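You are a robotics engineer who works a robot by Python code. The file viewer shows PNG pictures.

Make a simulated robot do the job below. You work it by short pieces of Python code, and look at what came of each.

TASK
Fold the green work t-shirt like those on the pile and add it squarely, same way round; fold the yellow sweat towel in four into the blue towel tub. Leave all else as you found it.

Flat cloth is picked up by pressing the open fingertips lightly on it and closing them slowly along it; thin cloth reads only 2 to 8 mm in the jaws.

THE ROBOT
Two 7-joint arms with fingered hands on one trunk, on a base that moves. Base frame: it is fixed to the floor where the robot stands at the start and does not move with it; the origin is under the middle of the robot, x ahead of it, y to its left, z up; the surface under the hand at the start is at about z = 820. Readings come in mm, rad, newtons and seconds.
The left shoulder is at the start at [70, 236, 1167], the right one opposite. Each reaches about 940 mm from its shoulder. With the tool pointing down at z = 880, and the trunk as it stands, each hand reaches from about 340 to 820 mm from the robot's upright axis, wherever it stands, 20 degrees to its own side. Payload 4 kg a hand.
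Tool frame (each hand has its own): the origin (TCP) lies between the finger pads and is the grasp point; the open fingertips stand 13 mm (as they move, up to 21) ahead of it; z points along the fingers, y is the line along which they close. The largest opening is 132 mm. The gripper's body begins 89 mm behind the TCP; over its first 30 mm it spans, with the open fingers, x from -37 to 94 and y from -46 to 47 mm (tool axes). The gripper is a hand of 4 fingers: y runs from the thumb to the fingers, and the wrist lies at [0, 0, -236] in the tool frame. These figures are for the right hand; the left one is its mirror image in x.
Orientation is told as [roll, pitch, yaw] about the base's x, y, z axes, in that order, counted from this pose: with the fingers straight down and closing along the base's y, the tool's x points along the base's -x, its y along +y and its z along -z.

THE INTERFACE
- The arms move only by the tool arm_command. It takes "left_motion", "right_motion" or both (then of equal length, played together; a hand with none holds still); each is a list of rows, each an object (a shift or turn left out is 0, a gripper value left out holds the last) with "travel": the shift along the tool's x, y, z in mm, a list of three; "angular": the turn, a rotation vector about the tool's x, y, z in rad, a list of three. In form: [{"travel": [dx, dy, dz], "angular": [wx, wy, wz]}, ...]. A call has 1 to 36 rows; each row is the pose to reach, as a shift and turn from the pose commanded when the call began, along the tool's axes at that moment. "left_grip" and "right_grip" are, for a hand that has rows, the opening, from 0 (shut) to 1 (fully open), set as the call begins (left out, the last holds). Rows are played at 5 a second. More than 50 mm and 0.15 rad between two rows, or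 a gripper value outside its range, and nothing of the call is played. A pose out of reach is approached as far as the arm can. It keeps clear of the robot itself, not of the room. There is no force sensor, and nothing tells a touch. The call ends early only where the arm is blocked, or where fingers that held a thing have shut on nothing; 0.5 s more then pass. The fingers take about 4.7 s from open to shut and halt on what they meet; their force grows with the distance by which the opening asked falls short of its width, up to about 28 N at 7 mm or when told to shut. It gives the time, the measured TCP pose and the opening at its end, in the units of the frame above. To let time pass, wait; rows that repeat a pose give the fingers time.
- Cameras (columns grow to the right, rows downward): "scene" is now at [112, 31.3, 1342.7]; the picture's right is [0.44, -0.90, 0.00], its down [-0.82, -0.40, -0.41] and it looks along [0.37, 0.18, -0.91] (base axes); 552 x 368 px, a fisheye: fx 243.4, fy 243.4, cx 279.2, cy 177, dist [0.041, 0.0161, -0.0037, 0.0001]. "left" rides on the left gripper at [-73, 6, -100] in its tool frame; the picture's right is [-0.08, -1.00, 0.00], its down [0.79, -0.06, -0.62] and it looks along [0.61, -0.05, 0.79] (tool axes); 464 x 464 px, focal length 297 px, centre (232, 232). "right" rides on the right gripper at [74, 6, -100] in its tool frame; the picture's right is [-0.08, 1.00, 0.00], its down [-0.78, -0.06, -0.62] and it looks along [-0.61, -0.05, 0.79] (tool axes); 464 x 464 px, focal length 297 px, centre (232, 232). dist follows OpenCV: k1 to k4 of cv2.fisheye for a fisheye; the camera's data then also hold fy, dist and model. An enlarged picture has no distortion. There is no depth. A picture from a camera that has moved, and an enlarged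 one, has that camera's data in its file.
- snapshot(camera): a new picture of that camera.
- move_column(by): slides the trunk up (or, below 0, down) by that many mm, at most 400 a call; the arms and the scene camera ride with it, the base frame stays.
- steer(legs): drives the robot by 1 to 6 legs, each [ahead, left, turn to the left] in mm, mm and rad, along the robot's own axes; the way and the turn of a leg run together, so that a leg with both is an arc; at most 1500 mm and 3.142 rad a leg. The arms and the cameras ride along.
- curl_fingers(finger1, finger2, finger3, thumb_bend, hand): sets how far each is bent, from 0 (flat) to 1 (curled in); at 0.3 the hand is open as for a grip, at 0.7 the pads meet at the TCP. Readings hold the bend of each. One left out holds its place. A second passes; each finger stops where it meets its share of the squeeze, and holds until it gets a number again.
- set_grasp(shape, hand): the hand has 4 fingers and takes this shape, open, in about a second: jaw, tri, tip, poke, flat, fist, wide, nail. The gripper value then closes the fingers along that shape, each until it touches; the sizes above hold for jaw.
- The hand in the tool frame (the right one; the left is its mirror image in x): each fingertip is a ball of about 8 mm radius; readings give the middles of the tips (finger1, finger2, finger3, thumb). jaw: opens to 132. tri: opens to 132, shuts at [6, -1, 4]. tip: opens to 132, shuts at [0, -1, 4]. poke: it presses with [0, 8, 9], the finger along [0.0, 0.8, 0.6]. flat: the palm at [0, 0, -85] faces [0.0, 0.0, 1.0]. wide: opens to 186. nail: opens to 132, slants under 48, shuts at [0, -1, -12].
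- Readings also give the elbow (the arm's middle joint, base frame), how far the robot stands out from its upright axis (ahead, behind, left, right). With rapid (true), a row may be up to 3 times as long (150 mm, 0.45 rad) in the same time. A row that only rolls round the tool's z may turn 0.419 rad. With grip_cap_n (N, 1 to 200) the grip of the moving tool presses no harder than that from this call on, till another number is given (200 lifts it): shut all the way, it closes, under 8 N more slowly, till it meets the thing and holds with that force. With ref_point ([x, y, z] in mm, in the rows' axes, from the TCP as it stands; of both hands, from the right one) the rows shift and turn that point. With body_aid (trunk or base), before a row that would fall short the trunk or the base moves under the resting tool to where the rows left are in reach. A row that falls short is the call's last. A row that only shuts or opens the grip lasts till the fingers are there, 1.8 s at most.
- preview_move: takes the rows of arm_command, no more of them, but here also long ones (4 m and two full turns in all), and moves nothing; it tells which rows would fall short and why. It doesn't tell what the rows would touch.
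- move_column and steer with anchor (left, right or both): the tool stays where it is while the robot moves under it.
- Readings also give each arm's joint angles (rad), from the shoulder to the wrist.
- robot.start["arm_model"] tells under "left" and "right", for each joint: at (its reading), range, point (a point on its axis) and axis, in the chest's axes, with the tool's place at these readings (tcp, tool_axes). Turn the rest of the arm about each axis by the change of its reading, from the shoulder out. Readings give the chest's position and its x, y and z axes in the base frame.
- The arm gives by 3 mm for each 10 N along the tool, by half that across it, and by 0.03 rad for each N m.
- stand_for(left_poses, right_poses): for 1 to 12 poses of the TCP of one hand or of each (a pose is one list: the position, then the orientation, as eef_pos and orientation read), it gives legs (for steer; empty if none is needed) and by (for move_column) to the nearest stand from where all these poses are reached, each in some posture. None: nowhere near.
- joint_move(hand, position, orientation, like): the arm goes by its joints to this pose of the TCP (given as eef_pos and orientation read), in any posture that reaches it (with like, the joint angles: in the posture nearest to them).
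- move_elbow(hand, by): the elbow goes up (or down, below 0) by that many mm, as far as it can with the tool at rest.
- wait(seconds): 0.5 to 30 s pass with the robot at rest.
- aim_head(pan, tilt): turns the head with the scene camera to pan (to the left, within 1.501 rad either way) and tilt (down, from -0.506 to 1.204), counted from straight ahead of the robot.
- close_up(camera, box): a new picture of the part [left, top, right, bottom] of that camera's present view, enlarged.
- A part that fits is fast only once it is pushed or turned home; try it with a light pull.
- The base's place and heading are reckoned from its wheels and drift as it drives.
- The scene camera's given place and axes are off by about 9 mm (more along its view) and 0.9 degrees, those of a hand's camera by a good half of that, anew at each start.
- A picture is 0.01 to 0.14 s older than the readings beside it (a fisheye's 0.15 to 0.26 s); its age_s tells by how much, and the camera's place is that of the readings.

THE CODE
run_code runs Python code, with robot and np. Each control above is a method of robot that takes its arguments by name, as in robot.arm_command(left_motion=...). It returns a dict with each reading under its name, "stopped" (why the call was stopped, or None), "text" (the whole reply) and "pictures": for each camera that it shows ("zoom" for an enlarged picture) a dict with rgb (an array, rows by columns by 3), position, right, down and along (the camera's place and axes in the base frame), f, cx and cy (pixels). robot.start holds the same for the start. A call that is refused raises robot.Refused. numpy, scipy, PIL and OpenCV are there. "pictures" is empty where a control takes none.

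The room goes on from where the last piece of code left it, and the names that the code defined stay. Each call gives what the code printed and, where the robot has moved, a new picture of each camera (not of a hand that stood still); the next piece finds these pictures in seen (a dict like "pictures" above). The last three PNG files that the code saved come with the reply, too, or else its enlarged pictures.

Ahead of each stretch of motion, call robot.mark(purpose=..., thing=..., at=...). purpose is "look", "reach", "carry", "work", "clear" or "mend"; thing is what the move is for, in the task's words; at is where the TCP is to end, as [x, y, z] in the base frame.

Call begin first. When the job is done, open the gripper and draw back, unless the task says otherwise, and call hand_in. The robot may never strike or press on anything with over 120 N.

Request:
begin()

```text
The code runs in /workdir/runs/start0.
t: 0.0
left_eef_pos: [328.2, 450.4, 969.8]
left_orientation: [-0.001, 0.0, -0.004]
left_width: 131.8
left_shape: jaw
left_bend: [0.3, 0.3, 0.3, 0.3]
left_fingertips: [[-22.9, 73.8, 4.7], [-0.3, 74.1, 5.2], [23.4, 73.9, 5.4], [-0.2, -75.6, 4.0]]
left_joint angles: [0.257, 2.136, -0.225, 2.3, -1.232, 0.442, -2.477]
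left_elbow: [54.0, 532.9, 1348.9]
right_eef_pos: [530.3, 25.3, 982.2]
right_orientation: [-0.005, 0.0, 0.0]
right_width: 131.9
right_shape: jaw
right_bend: [0.3, 0.3, 0.3, 0.3]
right_fingertips: [[23.1, 73.1, 4.3], [-0.3, 73.8, 4.8], [-23.5, 74.6, 5.2], [0.9, -74.6, 4.1]]
right_joint angles: [2.166, 0.031, -2.018, 1.503, -1.194, 0.618, 1.454]
right_elbow: [366.2, -218.2, 1350.8]
trunk travel left (down, up): [-646.0, 294.0]
robot x, y, heading: [-2.4, 0.4, -0.001]
stands out: [580.0, 290.0, 620.0, 300.0]
chest position: [3.2, 2.2, 1166.5]
chest axes: [[1.0, 0.0, -0.0027], [0.0, 1.0, -0.0019], [0.0027, 0.0019, 1.0]]
head pan, tilt: [0.457, 1.147]
at 0 s; pictures: scene, right, left
```

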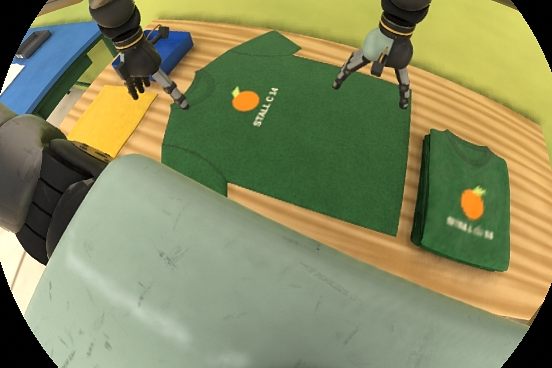

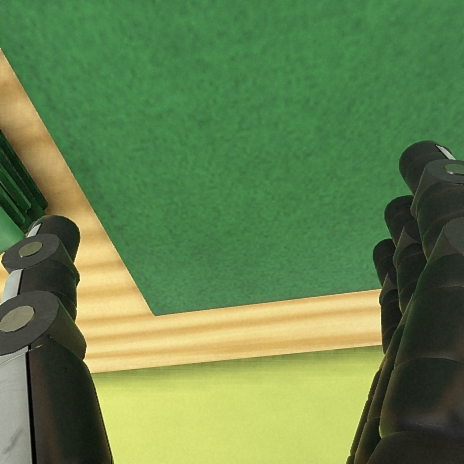

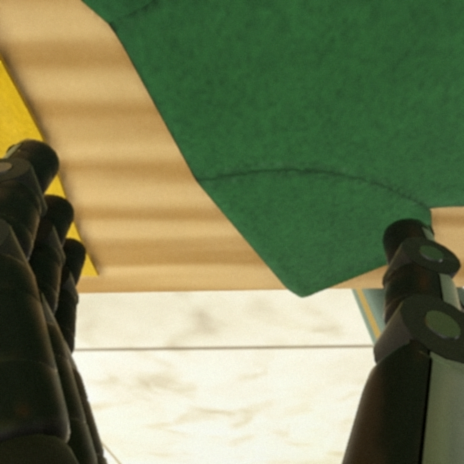

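```python
import json
s=robot.start
print(s.keys())
for k,v in s['pictures'].items():
    print(k,{a:(b if a!='rgb' else b.shape) for a,b in v.items()})
print(s['arm_model'])
print(s['text'])
from PIL import Image
Image.fromarray(s['pictures']['scene']['rgb']).resize((1656,1104),Image.LANCZOS).save('sc.png')
```

```text
dict_keys(['stopped', 'text', 't', 'left_eef_pos', 'left_orientation', 'left_width', 'left_shape', 'left_bend', 'left_fingertips', 'left_joint angles', 'left_elbow', 'right_eef_pos', 'right_orientation', 'right_width', 'right_shape', 'right_bend', 'right_fingertips', 'right_joint angles', 'right_elbow', 'trunk travel left (down, up)', 'robot x, y, heading', 'stands out', 'chest position', 'chest axes', 'head pan, tilt', 'pictures', 'arm_model'])
scene {'position': array([ 112. ,   31.3, 1342.7]), 'right': array([ 4.42e-01, -8.97e-01,  5.00e-04]), 'down': array([-0.8187, -0.4036, -0.4085]), 'along': array([ 0.3666,  0.1802, -0.9127]), 'f': 243.4, 'cx': 279.2, 'cy': 177.0, 'fy': 243.4, 'dist': array([ 0.041 ,  0.0161, -0.0037,  0.0001]), 'model': 'fisheye', 'age_s': 0.218, 'rgb': (368, 552, 3)}
right {'position': array([ 456.5,   31.6, 1082.6]), 'right': array([ 0.0783,  0.9969, -0.0047]), 'down': array([ 0.7855, -0.0587,  0.616 ]), 'along': array([ 0.6139, -0.0519, -0.7877]), 'f': 297.2, 'cx': 232.0, 'cy': 232.0, 'age_s': 0.046, 'rgb': (464, 464, 3)}
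left {'position': array([ 402.2,  455.3, 1069.4]), 'right': array([ 7.340e-02, -9.973e-01,  7.000e-04]), 'down': array([-0.7847, -0.0573,  0.6172]), 'along': array([-0.6155, -0.046 , -0.7868]), 'f': 297.2, 'cx': 232.0, 'cy': 232.0, 'age_s': 0.035, 'rgb': (464, 464, 3)}
{'left': {'at': [0.25621, 2.13611, -0.22567, 2.29999, -1.23273, 0.44139, -2.47732], 'range': [[-1.15192, 2.96706], [-0.40143, 2.56563], [-2.56563, 2.56563], [0.03491, 2.51327], [-1.46608, 1.46608], [-2.00713, 2.00713], [-3.00197, 3.00197]], 'point': [[66.8, 160.1, 0.8], [66.8, 233.3, 0.9], [52.5, 321.2, 55.0], [50.3, 530.1, 183.4], [300.3, 419.9, 114.1], [321.5, 446.4, 43.3], [321.8, 446.5, -11.7]], 'axis': [[0.0, -1.0, -0.0019], [0.9667, -0.0005, 0.256], [0.1371, -0.8434, -0.5194], [-0.0056, 0.5237, -0.8519], [-0.5576, -0.7088, -0.4321], [-0.7849, 0.6196, -0.0033], [-0.006, -0.0022, 1.0]], 'slides': [False, False, False, False, False, False, False], 'tcp': [322.9, 446.9, -193.1], 'tool_axes': [[-1.0, 0.004, -0.006], [0.004, 1.0, 0.0022], [0.006, 0.0022, -1.0]]}, 'right': {'at': [2.1656, 0.03229, -2.0176, 1.50255, -1.19311, 0.6182, 1.45386], 'range': [[-1.15192, 2.96706], [-0.40143, 2.56563], [-2.56563, 2.56563], [0.03491, 2.51327], [-1.46608, 1.46608], [-2.00713, 2.00713], [-3.00197, 3.00197]], 'point': [[66.8, -164.4, 0.2], [66.8, -237.7, 0.0], [152.9, -241.2, 58.6], [362.2, -220.9, 184.7], [478.0, 27.6, 119.0], [523.5, 22.1, 55.3], [523.8, 22.1, 0.3]], 'axis': [[0.0, -1.0, -0.0019], [0.5626, 0.0015, -0.8267], [0.8263, -0.0333, 0.5623], [-0.4959, 0.4305, 0.7542], [0.8061, -0.0948, 0.5841], [0.1173, 0.9931, -0.0008], [0.0054, -0.0015, -1.0]], 'slides': [False, False, False, False, False, False, False], 'tcp': [524.8, 21.8, -181.1], 'tool_axes': [[-1.0, 0.0007, -0.0054], [0.0007, 1.0, -0.0015], [0.0054, -0.0015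, -1.0]]}}
t: 0.0
left_eef_pos: [328.2, 450.4, 969.8]
left_orientation: [-0.001, 0.0, -0.004]
left_width: 131.8
left_shape: jaw
left_bend: [0.3, 0.3, 0.3, 0.3]
left_fingertips: [[-22.9, 73.8, 4.7], [-0.3, 74.1, 5.2], [23.4, 73.9, 5.4], [-0.2, -75.6, 4.0]]
left_joint angles: [0.257, 2.136, -0.225, 2.3, -1.232, 0.442, -2.477]
left_elbow: [54.0, 532.9, 1348.9]
right_eef_pos: [530.3, 25.3, 982.2]
right_orientation: [-0.005, 0.0, 0.0]
right_width: 131.9
right_shape: jaw
right_bend: [0.3, 0.3, 0.3, 0.3]
right_fingertips: [[23.1, 73.1, 4.3], [-0.3, 73.8, 4.8], [-23.5, 74.6, 5.2], [0.9, -74.6, 4.1]]
right_joint angles: [2.166, 0.031, -2.018, 1.503, -1.194, 0.618, 1.454]
right_elbow: [366.2, -218.2, 1350.8]
trunk travel left (down, up): [-646.0, 294.0]
robot x, y, heading: [-2.4, 0.4, -0.001]
stands out: [580.0, 290.0, 620.0, 300.0]
chest position: [3.2, 2.2, 1166.5]
chest axes: [[1.0, 0.0, -0.0027], [0.0, 1.0, -0.0019], [0.0027, 0.0019, 1.0]]
head pan, tilt: [0.457, 1.147]
at 0 s; pictures: sc.png
```

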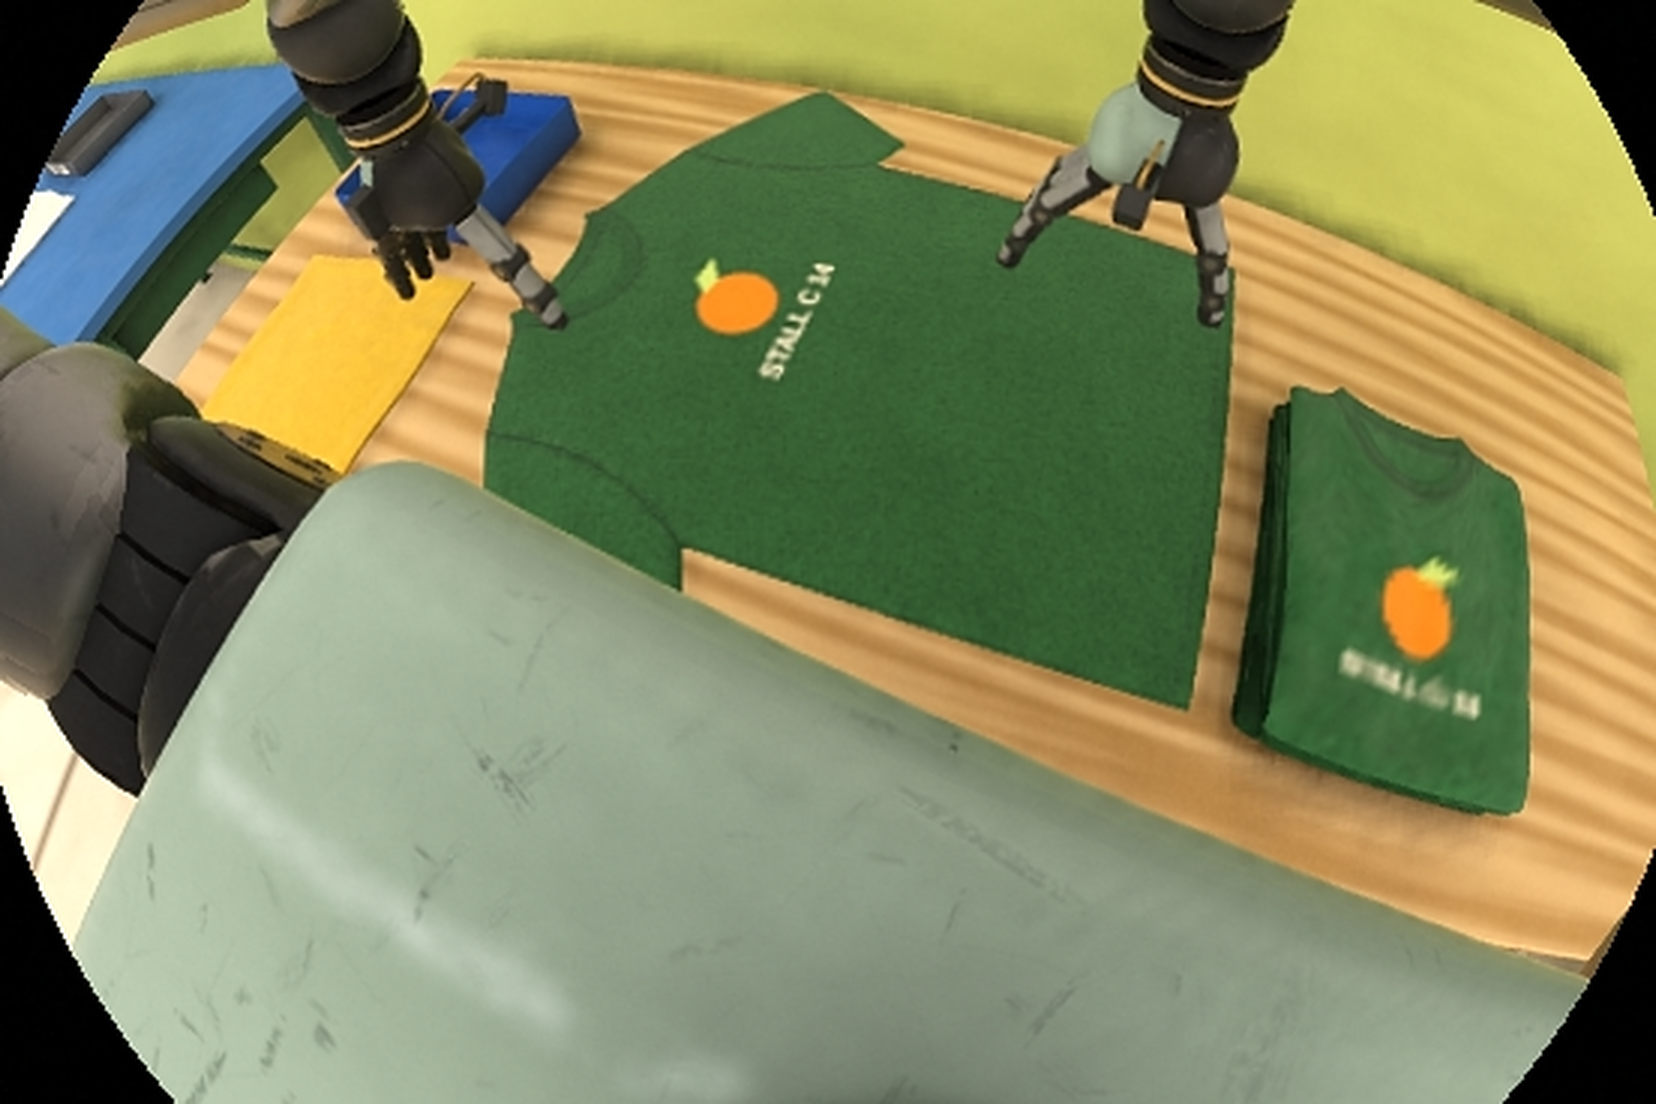

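```python
import cv2
from PIL import Image, ImageDraw
from scipy.spatial.transform import Rotation as Rot
def proj(c,P):
    P=np.asarray(P,float); d=P-c['position']
    x=d@c['right'];y=d@c['down'];z=d@c['along']
    if c.get('model')=='fisheye':
        r=np.hypot(x,y)+1e-9; th=np.arctan2(r,z);k=c['dist']
        td=th*(1+k[0]*th**2+k[1]*th**4+k[2]*th**6+k[3]*th**8)
        return np.stack([c['f']*td*x/r+c['cx'],c.get('fy',c['f'])*td*y/r+c['cy']],-1)
    z=np.where(z>1,z,np.nan)
    return np.stack([c['f']*x/z+c['cx'],c['f']*y/z+c['cy']],-1)
def ray(c,u,v):
    a=(u-c['cx'])/c['f'];b=(v-c['cy'])/c.get('fy',c['f'])
    if c.get('model')=='fisheye':
        td=np.hypot(a,b);th=td;k=c['dist']
        for i in range(30): th=td/(1+k[0]*th**2+k[1]*th**4+k[2]*th**6+k[3]*th**8)
        d=np.sin(th)*(a*c['right']+b*c['down'])/max(td,1e-9)+np.cos(th)*c['along']
    else: d=a*c['right']+b*c['down']+c['along']
    return d/np.linalg.norm(d)
def unp(c,u,v,z=820):
    d=ray(c,u,v);return c['position']+d*(z-c['position'][2])/d[2]
def ortho(c,xr=(150,1050),yr=(-500,1100),z=820,s=1.0,grid=100,name=None):
    # up = +x ; left = +y
    xs=np.arange(xr[1],xr[0],-1/s);ys=np.arange(yr[1],yr[0],-1/s)
    X,Y=np.meshgrid(xs,ys,indexing='ij')
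    uv=np.nan_to_num(proj(c,np.stack([X,Y,np.full_like(X,z)],-1)),nan=-10).astype(np.float32)
    im=cv2.remap(np.ascontiguousarray(c['rgb']),uv[...,0]-0.5*0,uv[...,1]-0.5*0,cv2.INTER_CUBIC)
    if grid:
        im0=im.copy()
        for x in range(int(np.ceil(xr[0]/grid))*grid,xr[1],grid):
            r=int((xr[1]-x)*s);cv2.line(im,(0,r),(im.shape[1],r),(255,255,255),1)
        for y in range(int(np.ceil(yr[0]/grid))*grid,yr[1],grid):
            q=int((yr[1]-y)*s);cv2.line(im,(q,0),(q,im.shape[0]),(255,255,255),1)
        im=cv2.addWeighted(im,0.35,im0,0.65,0)
        for x in range(int(np.ceil(xr[0]/grid))*grid,xr[1],grid):
            r=int((xr[1]-x)*s);cv2.putText(im,str(x),(2,r-2),0,0.45,(255,0,0),1)
        for y in range(int(np.ceil(yr[0]/grid))*grid,yr[1],grid):
            q=int((yr[1]-y)*s);cv2.putText(im,str(y),(q+2,14),0,0.45,(255,0,0),1)
    if name: Image.fromarray(im).save(name)
    return im
S0=robot.start['pictures']
ortho(S0['scene'],name='o.png')
z=robot.close_up(camera='scene',box=[390,110,540,290]);Image.fromarray(z['pictures']['zoom']['rgb']).save('z1.png')
print({a:(b if a!='rgb' else b.shape) for a,b in z['pictures']['zoom'].items()})
z=robot.close_up(camera='scene',box=[50,10,220,180]);Image.fromarray(z['pictures']['zoom']['rgb']).save('z2.png')
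```

```text
{'position': array([ 112. ,   31.3, 1342.7]), 'right': array([ 4.42e-01, -8.97e-01,  5.00e-04]), 'down': array([-0.8187, -0.4036, -0.4085]), 'along': array([ 0.3666,  0.1802, -0.9127]), 'f': 425.9, 'cx': -207.2, 'cy': 202.6, 'age_s': 0.218, 'rgb': (552, 552, 3)}
at 0 s; pictures: o.png, z1.png, z2.png
```

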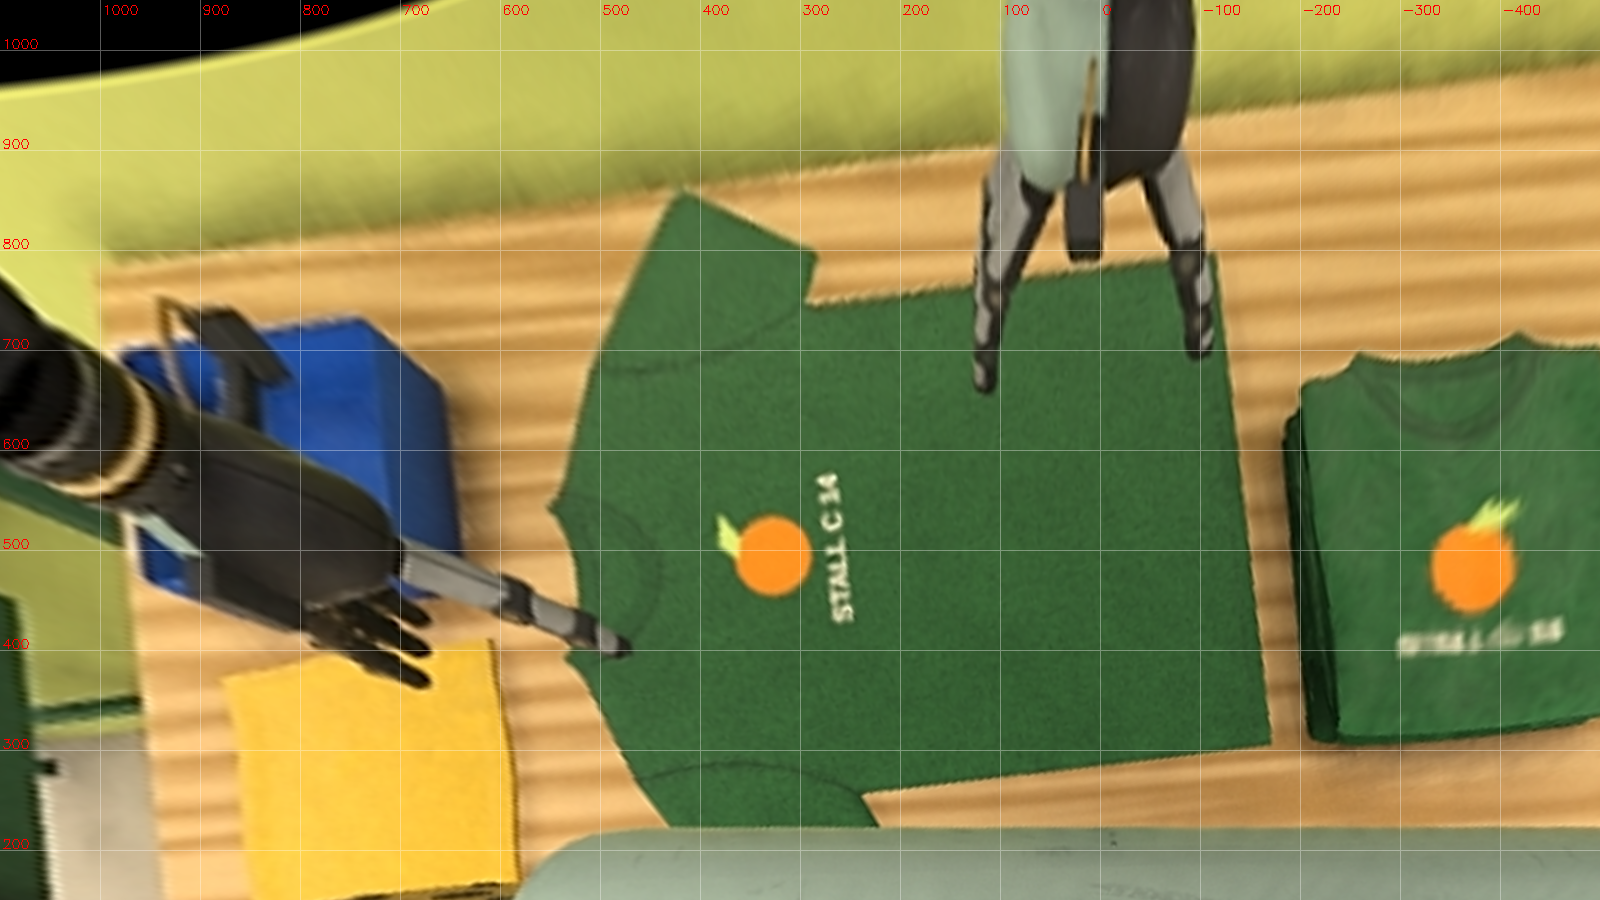

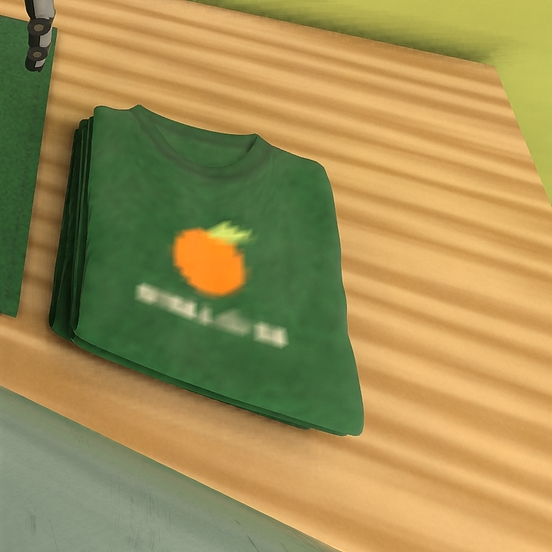

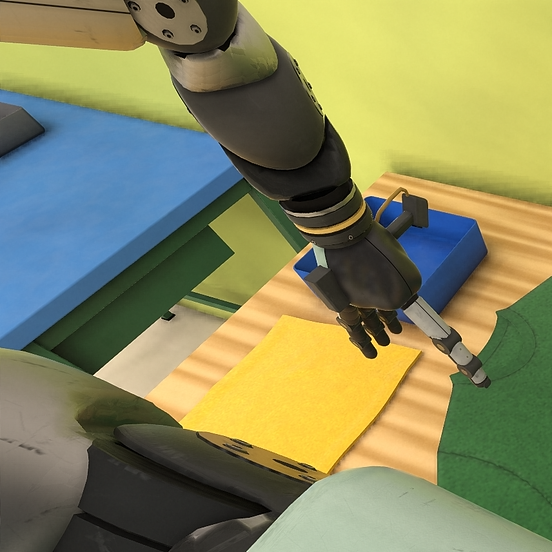

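```python
def zoom(cam,box,name=None,up=1):
    z=robot.close_up(camera=cam,box=box)['pictures']['zoom']
    if name:
        im=Image.fromarray(z['rgb'])
        if up!=1: im=im.resize((int(im.width*up),int(im.height*up)),Image.LANCZOS)
        im.save(name)
    return z
za=zoom('scene',[400,195,480,275],'z1.png',2)
zb=zoom('scene',[405,115,495,205],'z2.png',2)
zc=zoom('right',[0,100,130,280],'z3.png',2)
```

```text
at 0 s; pictures: z1.png, z2.png, z3.png
```

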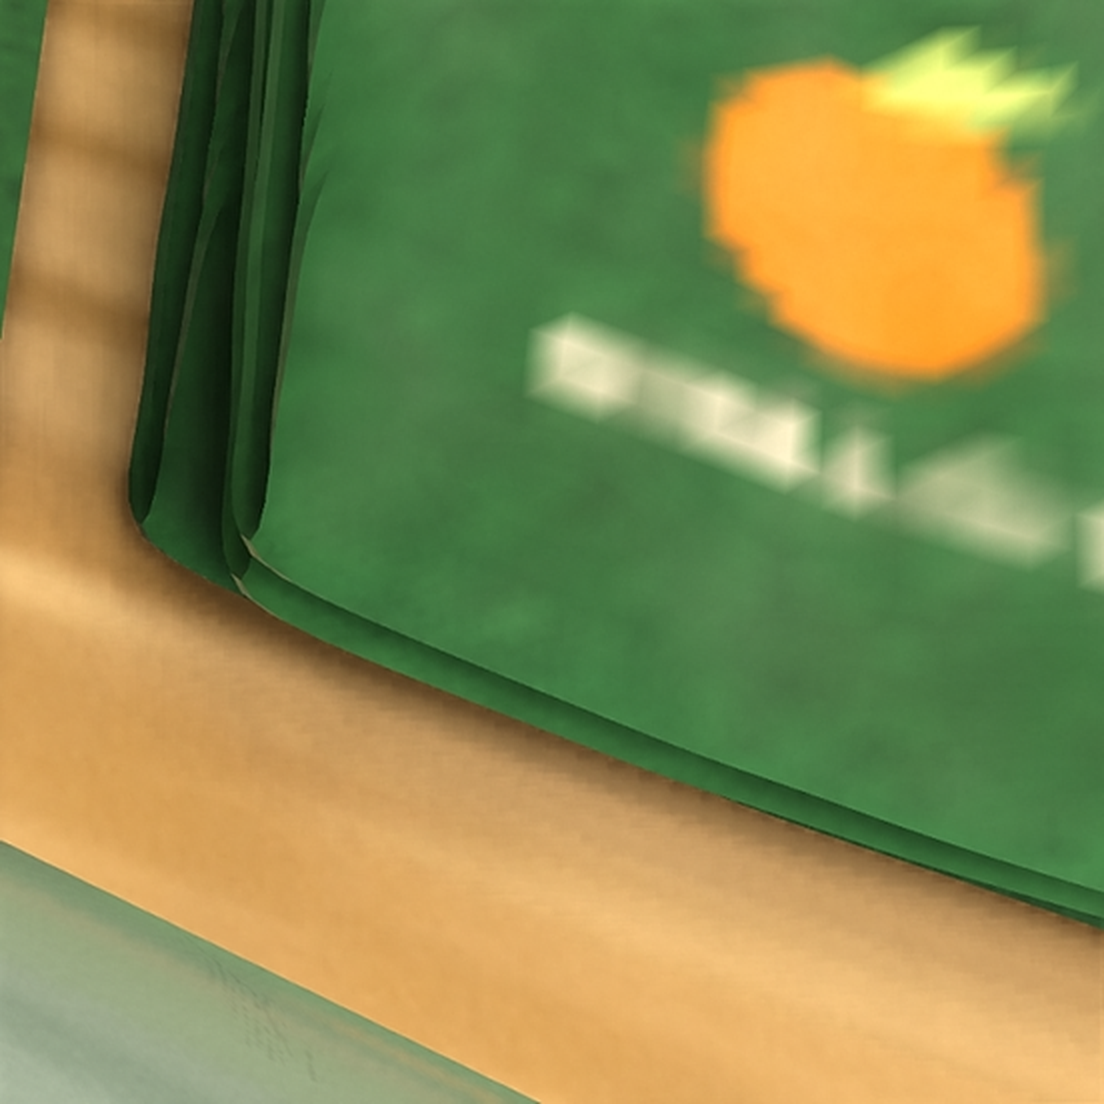

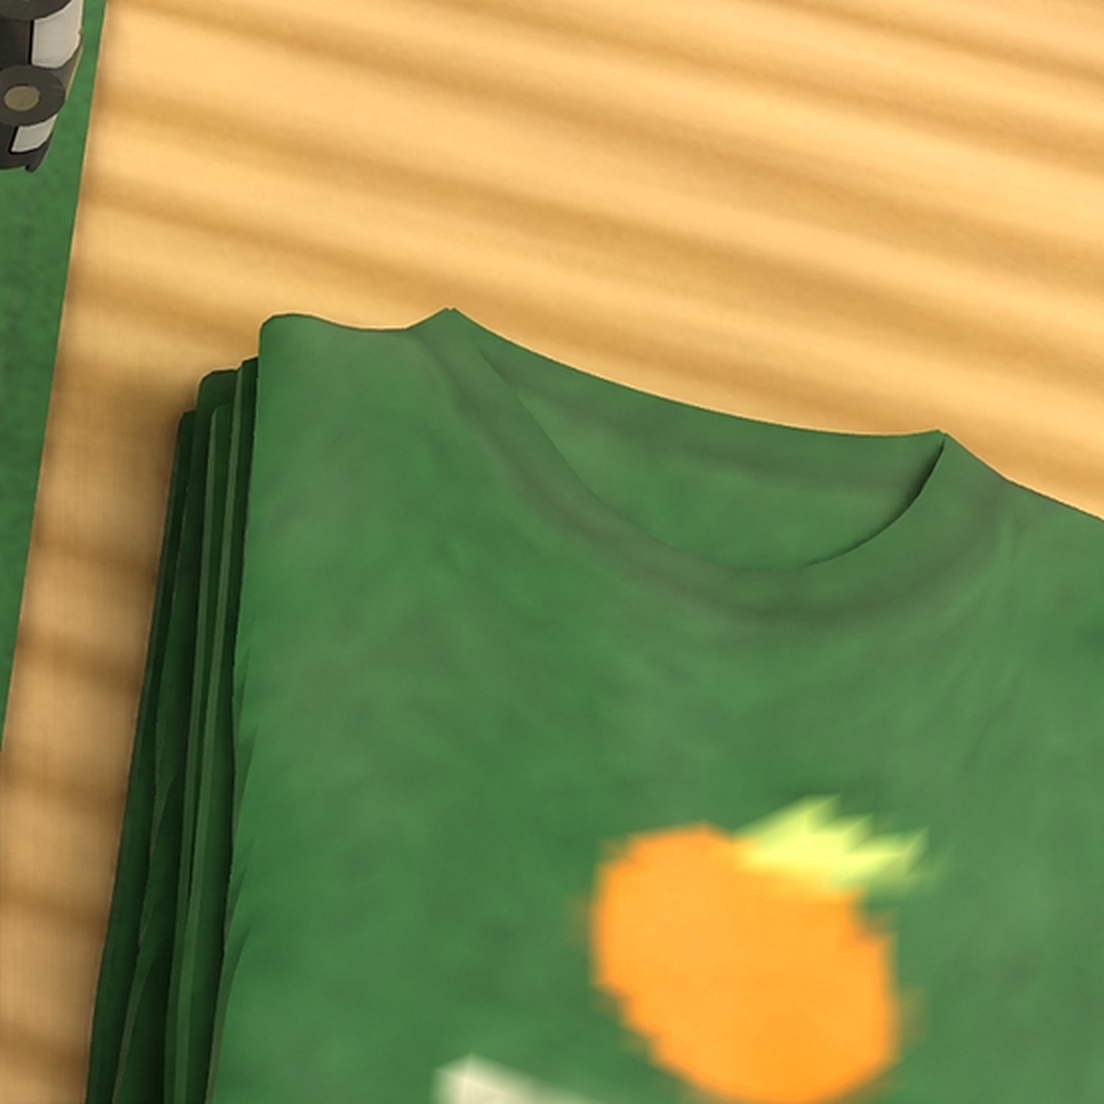

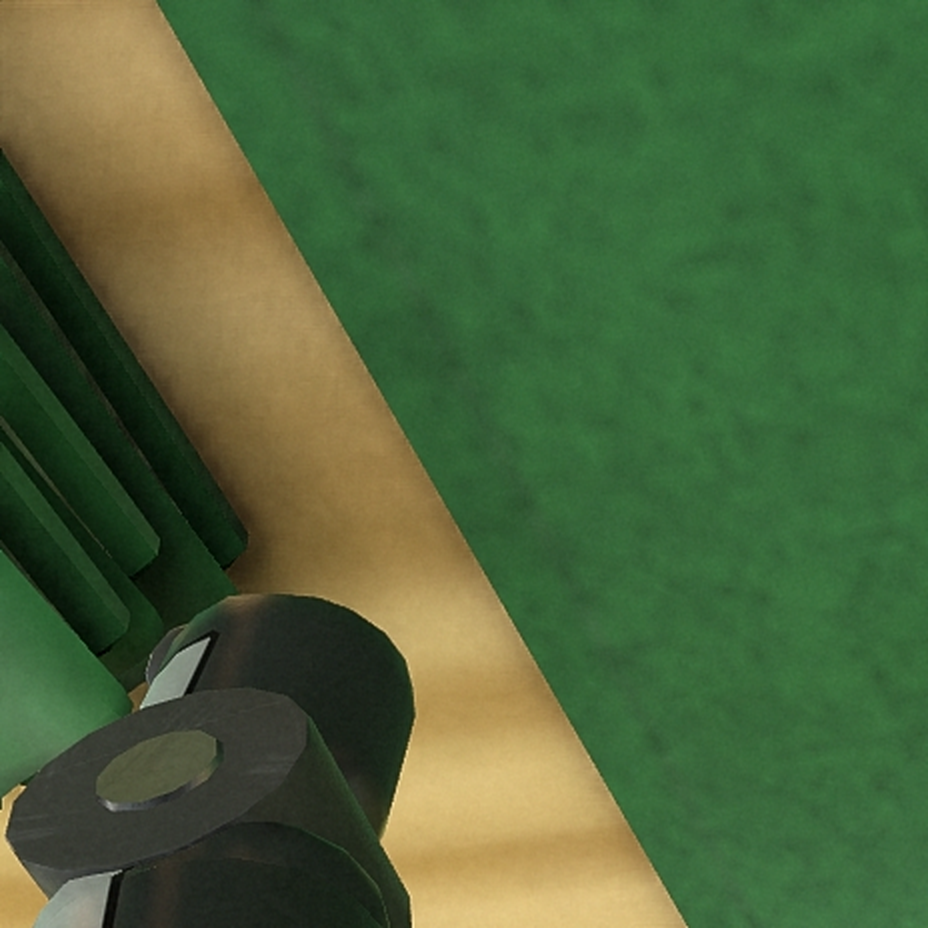

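```python
ortho(S0['left'],xr=(50,500),yr=(150,750),s=1.5,name='o1.png',grid=50)
ortho(S0['right'],xr=(400,1000),yr=(-400,300),s=1.5,name='o2.png',grid=50)
zd=zoom('scene',[440,215,530,290],'z3.png',2)
```

```text
at 0 s; pictures: o1.png, o2.png, z3.png
```

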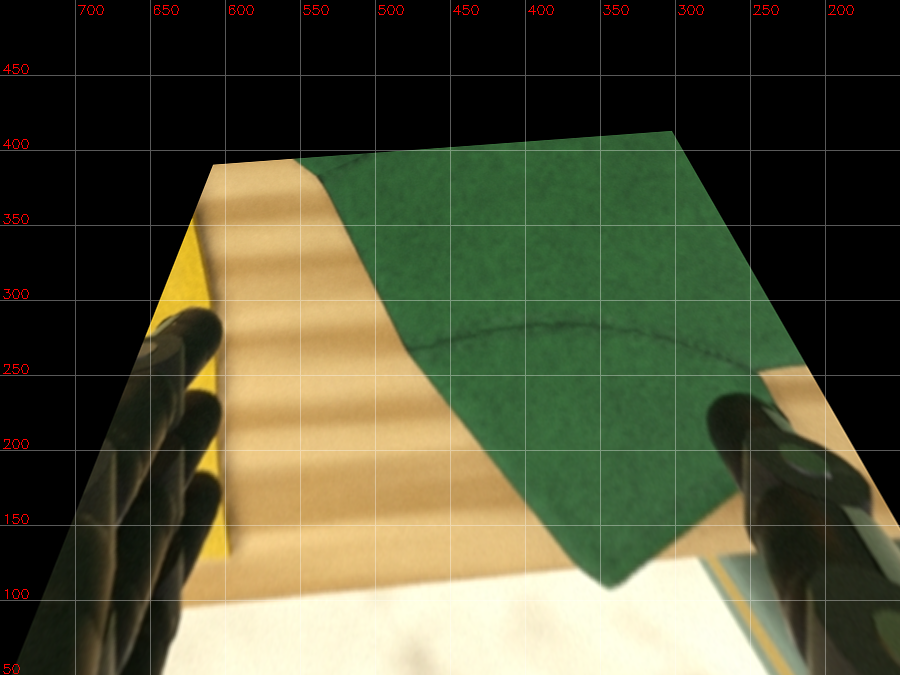

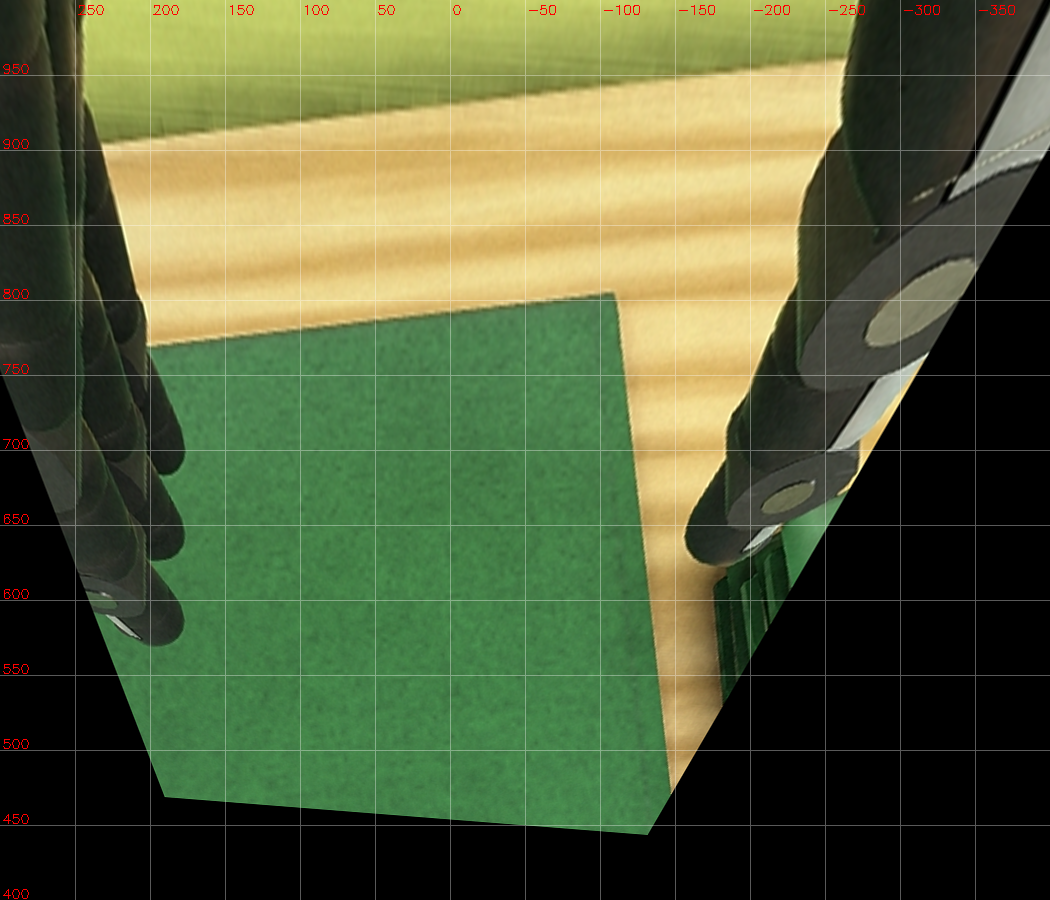

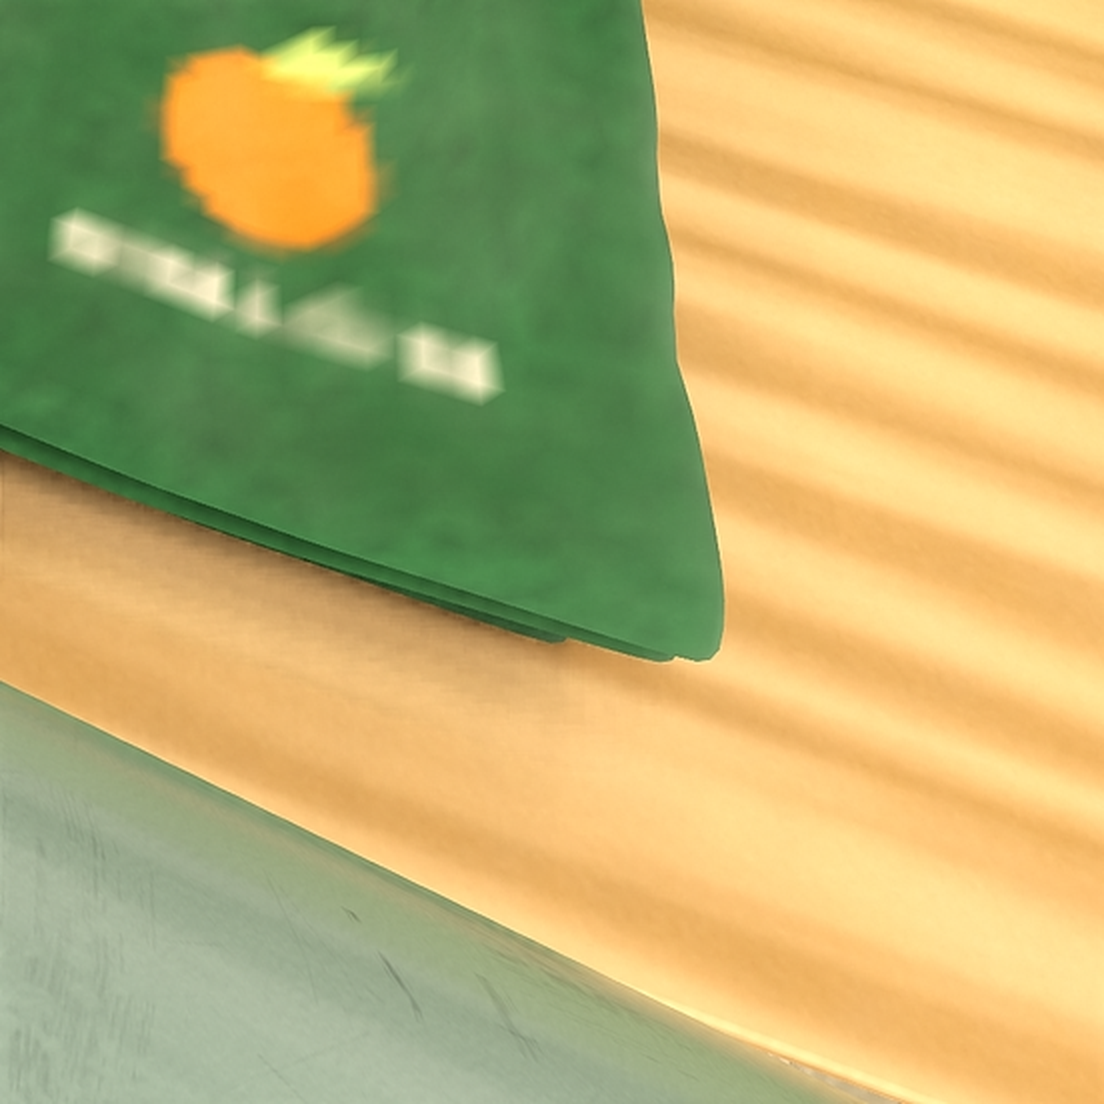

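```python
def tiles(cam='scene',box=(0,0,552,368),sz=120,step=95):
    T=[]
    l,t,r,b=box
    for u in np.arange(l,max(l+1,r-sz+step),step):
        for v in np.arange(t,max(t+1,b-sz+step),step):
            u0=min(u,r-sz);v0=min(v,b-sz)
            try: T.append(zoom(cam,[int(u0),int(v0),int(u0+sz),int(v0+sz)]))
            except Exception as e: print('x',e)
    return T
def mosaic(T,xr,yr,z=820,s=1.0,grid=100,name=None,org=(0,0),ang=0):
    xs=np.arange(xr[1],xr[0],-1/s);ys=np.arange(yr[1],yr[0],-1/s)
    X0,Y0=np.meshgrid(xs,ys,indexing='ij')
    X=org[0]+X0*np.cos(ang)-Y0*np.sin(ang);Y=org[1]+X0*np.sin(ang)+Y0*np.cos(ang)
    P=np.stack([X,Y,np.full_like(X,z)],-1)
    acc=np.zeros(X.shape+(3,),np.float32);W=np.zeros(X.shape,np.float32)
    for c in T:
        uv=np.nan_to_num(proj(c,P),nan=-10).astype(np.float32);h,w=c['rgb'].shape[:2]
        wt=np.clip(np.minimum(np.minimum(uv[...,0],w-1-uv[...,0]),np.minimum(uv[...,1],h-1-uv[...,1])),0,None)**3
        im=cv2.remap(np.ascontiguousarray(c['rgb']),uv[...,0]-.5,uv[...,1]-.5,cv2.INTER_LINEAR)
        acc+=im*wt[...,None];W+=wt
    im=(acc/np.maximum(W,1e-6)[...,None]).astype(np.uint8)
    if grid:
        im0=im.copy()
        gx=range(int(np.ceil(xr[0]/grid))*grid,xr[1],grid);gy=range(int(np.ceil(yr[0]/grid))*grid,yr[1],grid)
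        for x in gx: r=int((xr[1]-x)*s);cv2.line(im,(0,r),(im.shape[1],r),(255,255,255),1)
        for y in gy: q=int((yr[1]-y)*s);cv2.line(im,(q,0),(q,im.shape[0]),(255,255,255),1)
        im=cv2.addWeighted(im,0.3,im0,0.7,0)
        for x in gx: r=int((xr[1]-x)*s);cv2.putText(im,str(x),(2,r-2),0,0.45,(255,0,0),1)
        for y in gy: q=int((yr[1]-y)*s);cv2.putText(im,str(y),(q+2,14),0,0.45,(255,0,0),1)
    if name: Image.fromarray(im).save(name)
    return im
T0=tiles(box=(40,0,552,310))
A=np.radians(6.7)
mosaic(T0,(100,950),(-250,750),s=1.5,grid=50,ang=A,name='m1.png')
mosaic(T0,(200,720),(-620,-150),z=868,s=2,grid=50,ang=A,name='m2.png');
```

```text
at 0 s; pictures: m1.png, m2.png
```

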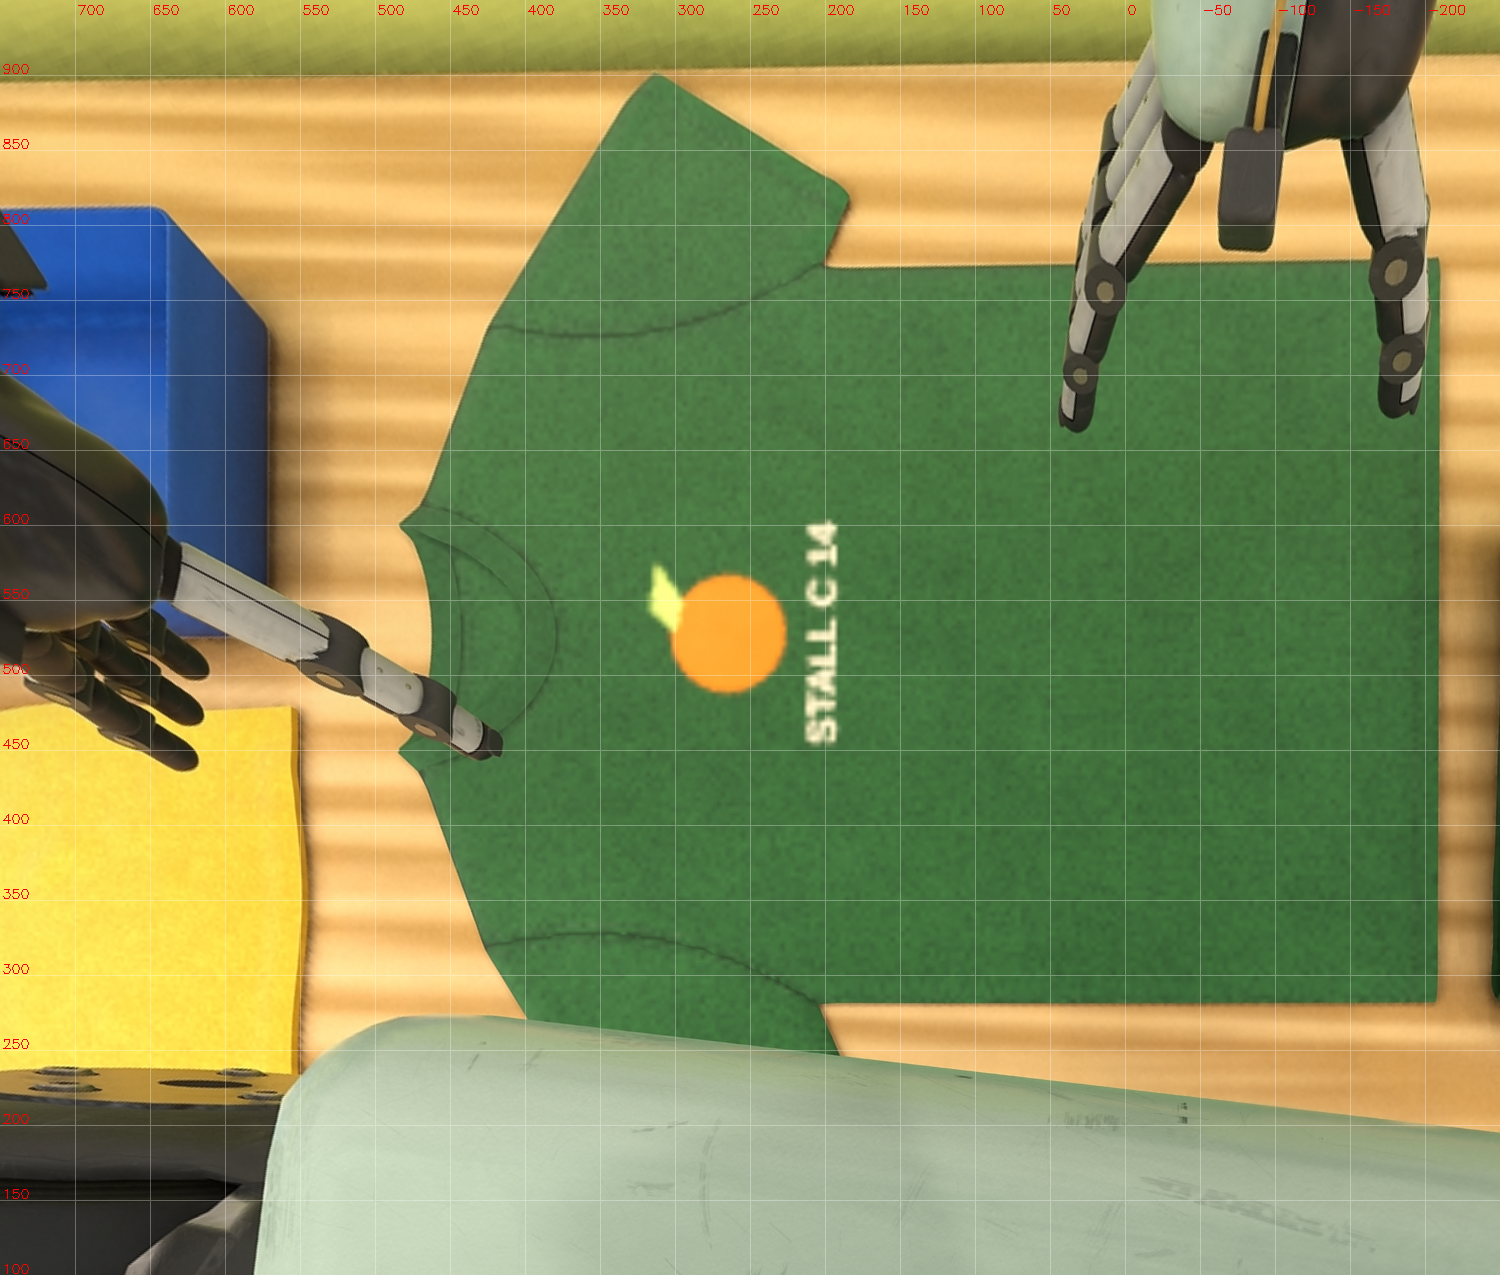

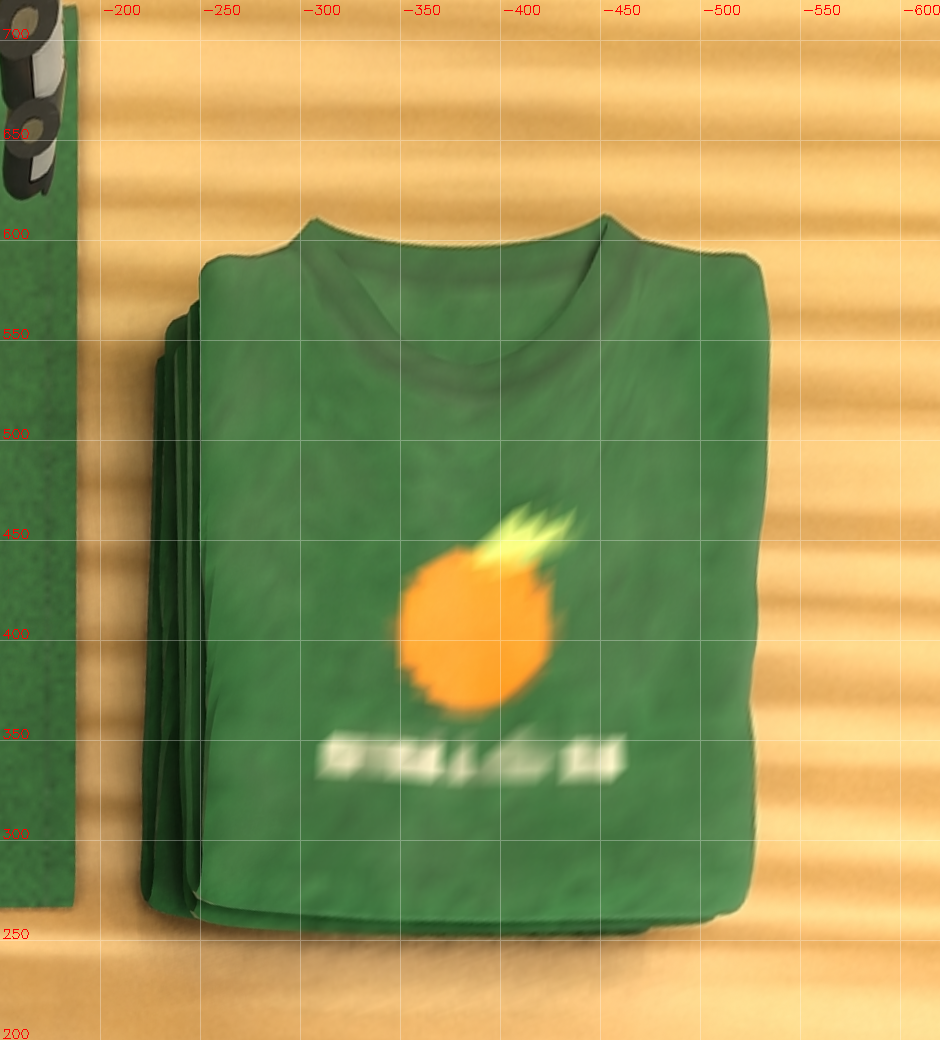

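```python
R0=np.diag([-1.,1,-1])
RA=Rot.from_euler('z',A).as_matrix()
def tb(u,v,z): return RA@np.array([u,v,z],float)
def bt(p): return RA.T@np.asarray(p,float)
def o2R(o): return Rot.from_euler('xyz',o).as_matrix()@R0
def R2o(R): return Rot.from_matrix(R@R0).as_euler('xyz')
def ori(yaw,lean=0,leanv=0):
    # yaw deg in table frame; lean>0: wrist leans toward +u ; leanv>0: wrist leans toward +v
    return RA@Rot.from_euler('y',lean,degrees=True).as_matrix()@Rot.from_euler('x',-leanv,degrees=True).as_matrix()@Rot.from_euler('z',yaw,degrees=True).as_matrix()@R0
CMD={}
def sync(r,hands=('left','right')):
    for h in hands: CMD[h]=(np.array(r[h+'_eef_pos'],float),o2R(r[h+'_orientation']))
def rows(h,poses):
    p0,Rc=CMD[h]
    return [{'travel':(Rc.T@(p-p0)).tolist(),'angular':Rot.from_matrix(Rc.T@R).as_rotvec().tolist()} for p,R in poses]
def rep(r):
    print('t',r['t'],'stopped',r['stopped'])
    for h in('left','right'):
        p=np.array(r[h+'_eef_pos']);R=o2R(r[h+'_orientation'])
        print(h,'uvz',bt(p).round(1),'err',bt(p-CMD[h][0]).round(1),'rot',Rot.from_matrix(RA.T@R@CMD[h][1].T@RA).as_rotvec().round(3),'w',r[h+'_width'],'bend',r[h+'_bend'])
        print('   tips',r[h+'_fingertips'],'j',r[h+'_joint angles'])
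LAST=robot.start
def go(L=None,Rr=None,lg=None,rg=None,show=True,**kw):
    global LAST
    a={}
    if L is not None: a['left_motion']=rows('left',L)
    if Rr is not None: a['right_motion']=rows('right',Rr)
    if lg is not None: a['left_grip']=lg
    if rg is not None: a['right_grip']=rg
    r=robot.arm_command(**a,**kw);LAST=r
    if L is not None: CMD['left']=L[-1]
    if Rr is not None: CMD['right']=Rr[-1]
    if r['stopped']: print(r['text'])
    if show: rep(r)
    return r
def prev(L=None,Rr=None):
    a={}
    if L is not None: a['left_motion']=rows('left',L)
    if Rr is not None: a['right_motion']=rows('right',Rr)
    r=robot.preview_move(**a);print(r['text']);return r
def interp(P0,P1,n,ease=True):
    out=[];rv=Rot.from_matrix(P1[1]@P0[1].T).as_rotvec()
    for i in range(1,n+1):
        t=i/n
        if ease: t=0.5*t+0.5*(3*t*t-2*t**3)
        out.append((P0[0]+(P1[0]-P0[0])*t,Rot.from_rotvec(rv*t).as_matrix()@P0[1]))
    return out
robot.mark(purpose='reach',thing='green work t-shirt',at=tb(387,420,900).tolist())
r=robot.steer(legs=[[-6,130,float(A)]]);print(r['text']);sync(r);LAST=r
r=robot.aim_head(pan=0.0,tilt=1.05);sync(r);LAST=r
```

```text
t: 1.9
left_eef_pos: [260.3, 615.6, 969.9]
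left_orientation: [-0.003, 0.0, 0.11]
left_width: 131.8
left_shape: jaw
left_bend: [0.3, 0.3, 0.3, 0.3]
left_fingertips: [[-22.9, 73.8, 4.7], [-0.3, 74.1, 5.2], [23.4, 73.9, 5.4], [-0.2, -75.6, 4.0]]
left_joint angles: [0.253, 2.136, -0.222, 2.299, -1.232, 0.443, -2.477]
left_elbow: [-21.1, 666.2, 1348.9]
right_eef_pos: [508.8, 216.3, 982.5]
right_orientation: [-0.007, 0.002, 0.113]
right_width: 131.9
right_shape: jaw
right_bend: [0.3, 0.3, 0.3, 0.3]
right_fingertips: [[23.1, 73.1, 4.3], [-0.3, 73.8, 4.8], [-23.5, 74.6, 5.2], [0.9, -74.6, 4.1]]
right_joint angles: [2.166, 0.031, -2.018, 1.501, -1.194, 0.62, 1.452]
right_elbow: [373.0, -44.0, 1350.9]
trunk travel left (down, up): [-646.0, 294.0]
robot x, y, heading: [-12.0, 129.4, 0.115]
stands out: [580.0, 290.0, 620.0, 300.0]
chest position: [-12.1, 133.5, 1166.5]
chest axes: [[0.9935, 0.1134, -0.0027], [-0.1134, 0.9935, -0.002], [0.0025, 0.0023, 1.0]]
head pan, tilt: [0.457, 1.147]
at 3 s; pictures: scene, right, left
```

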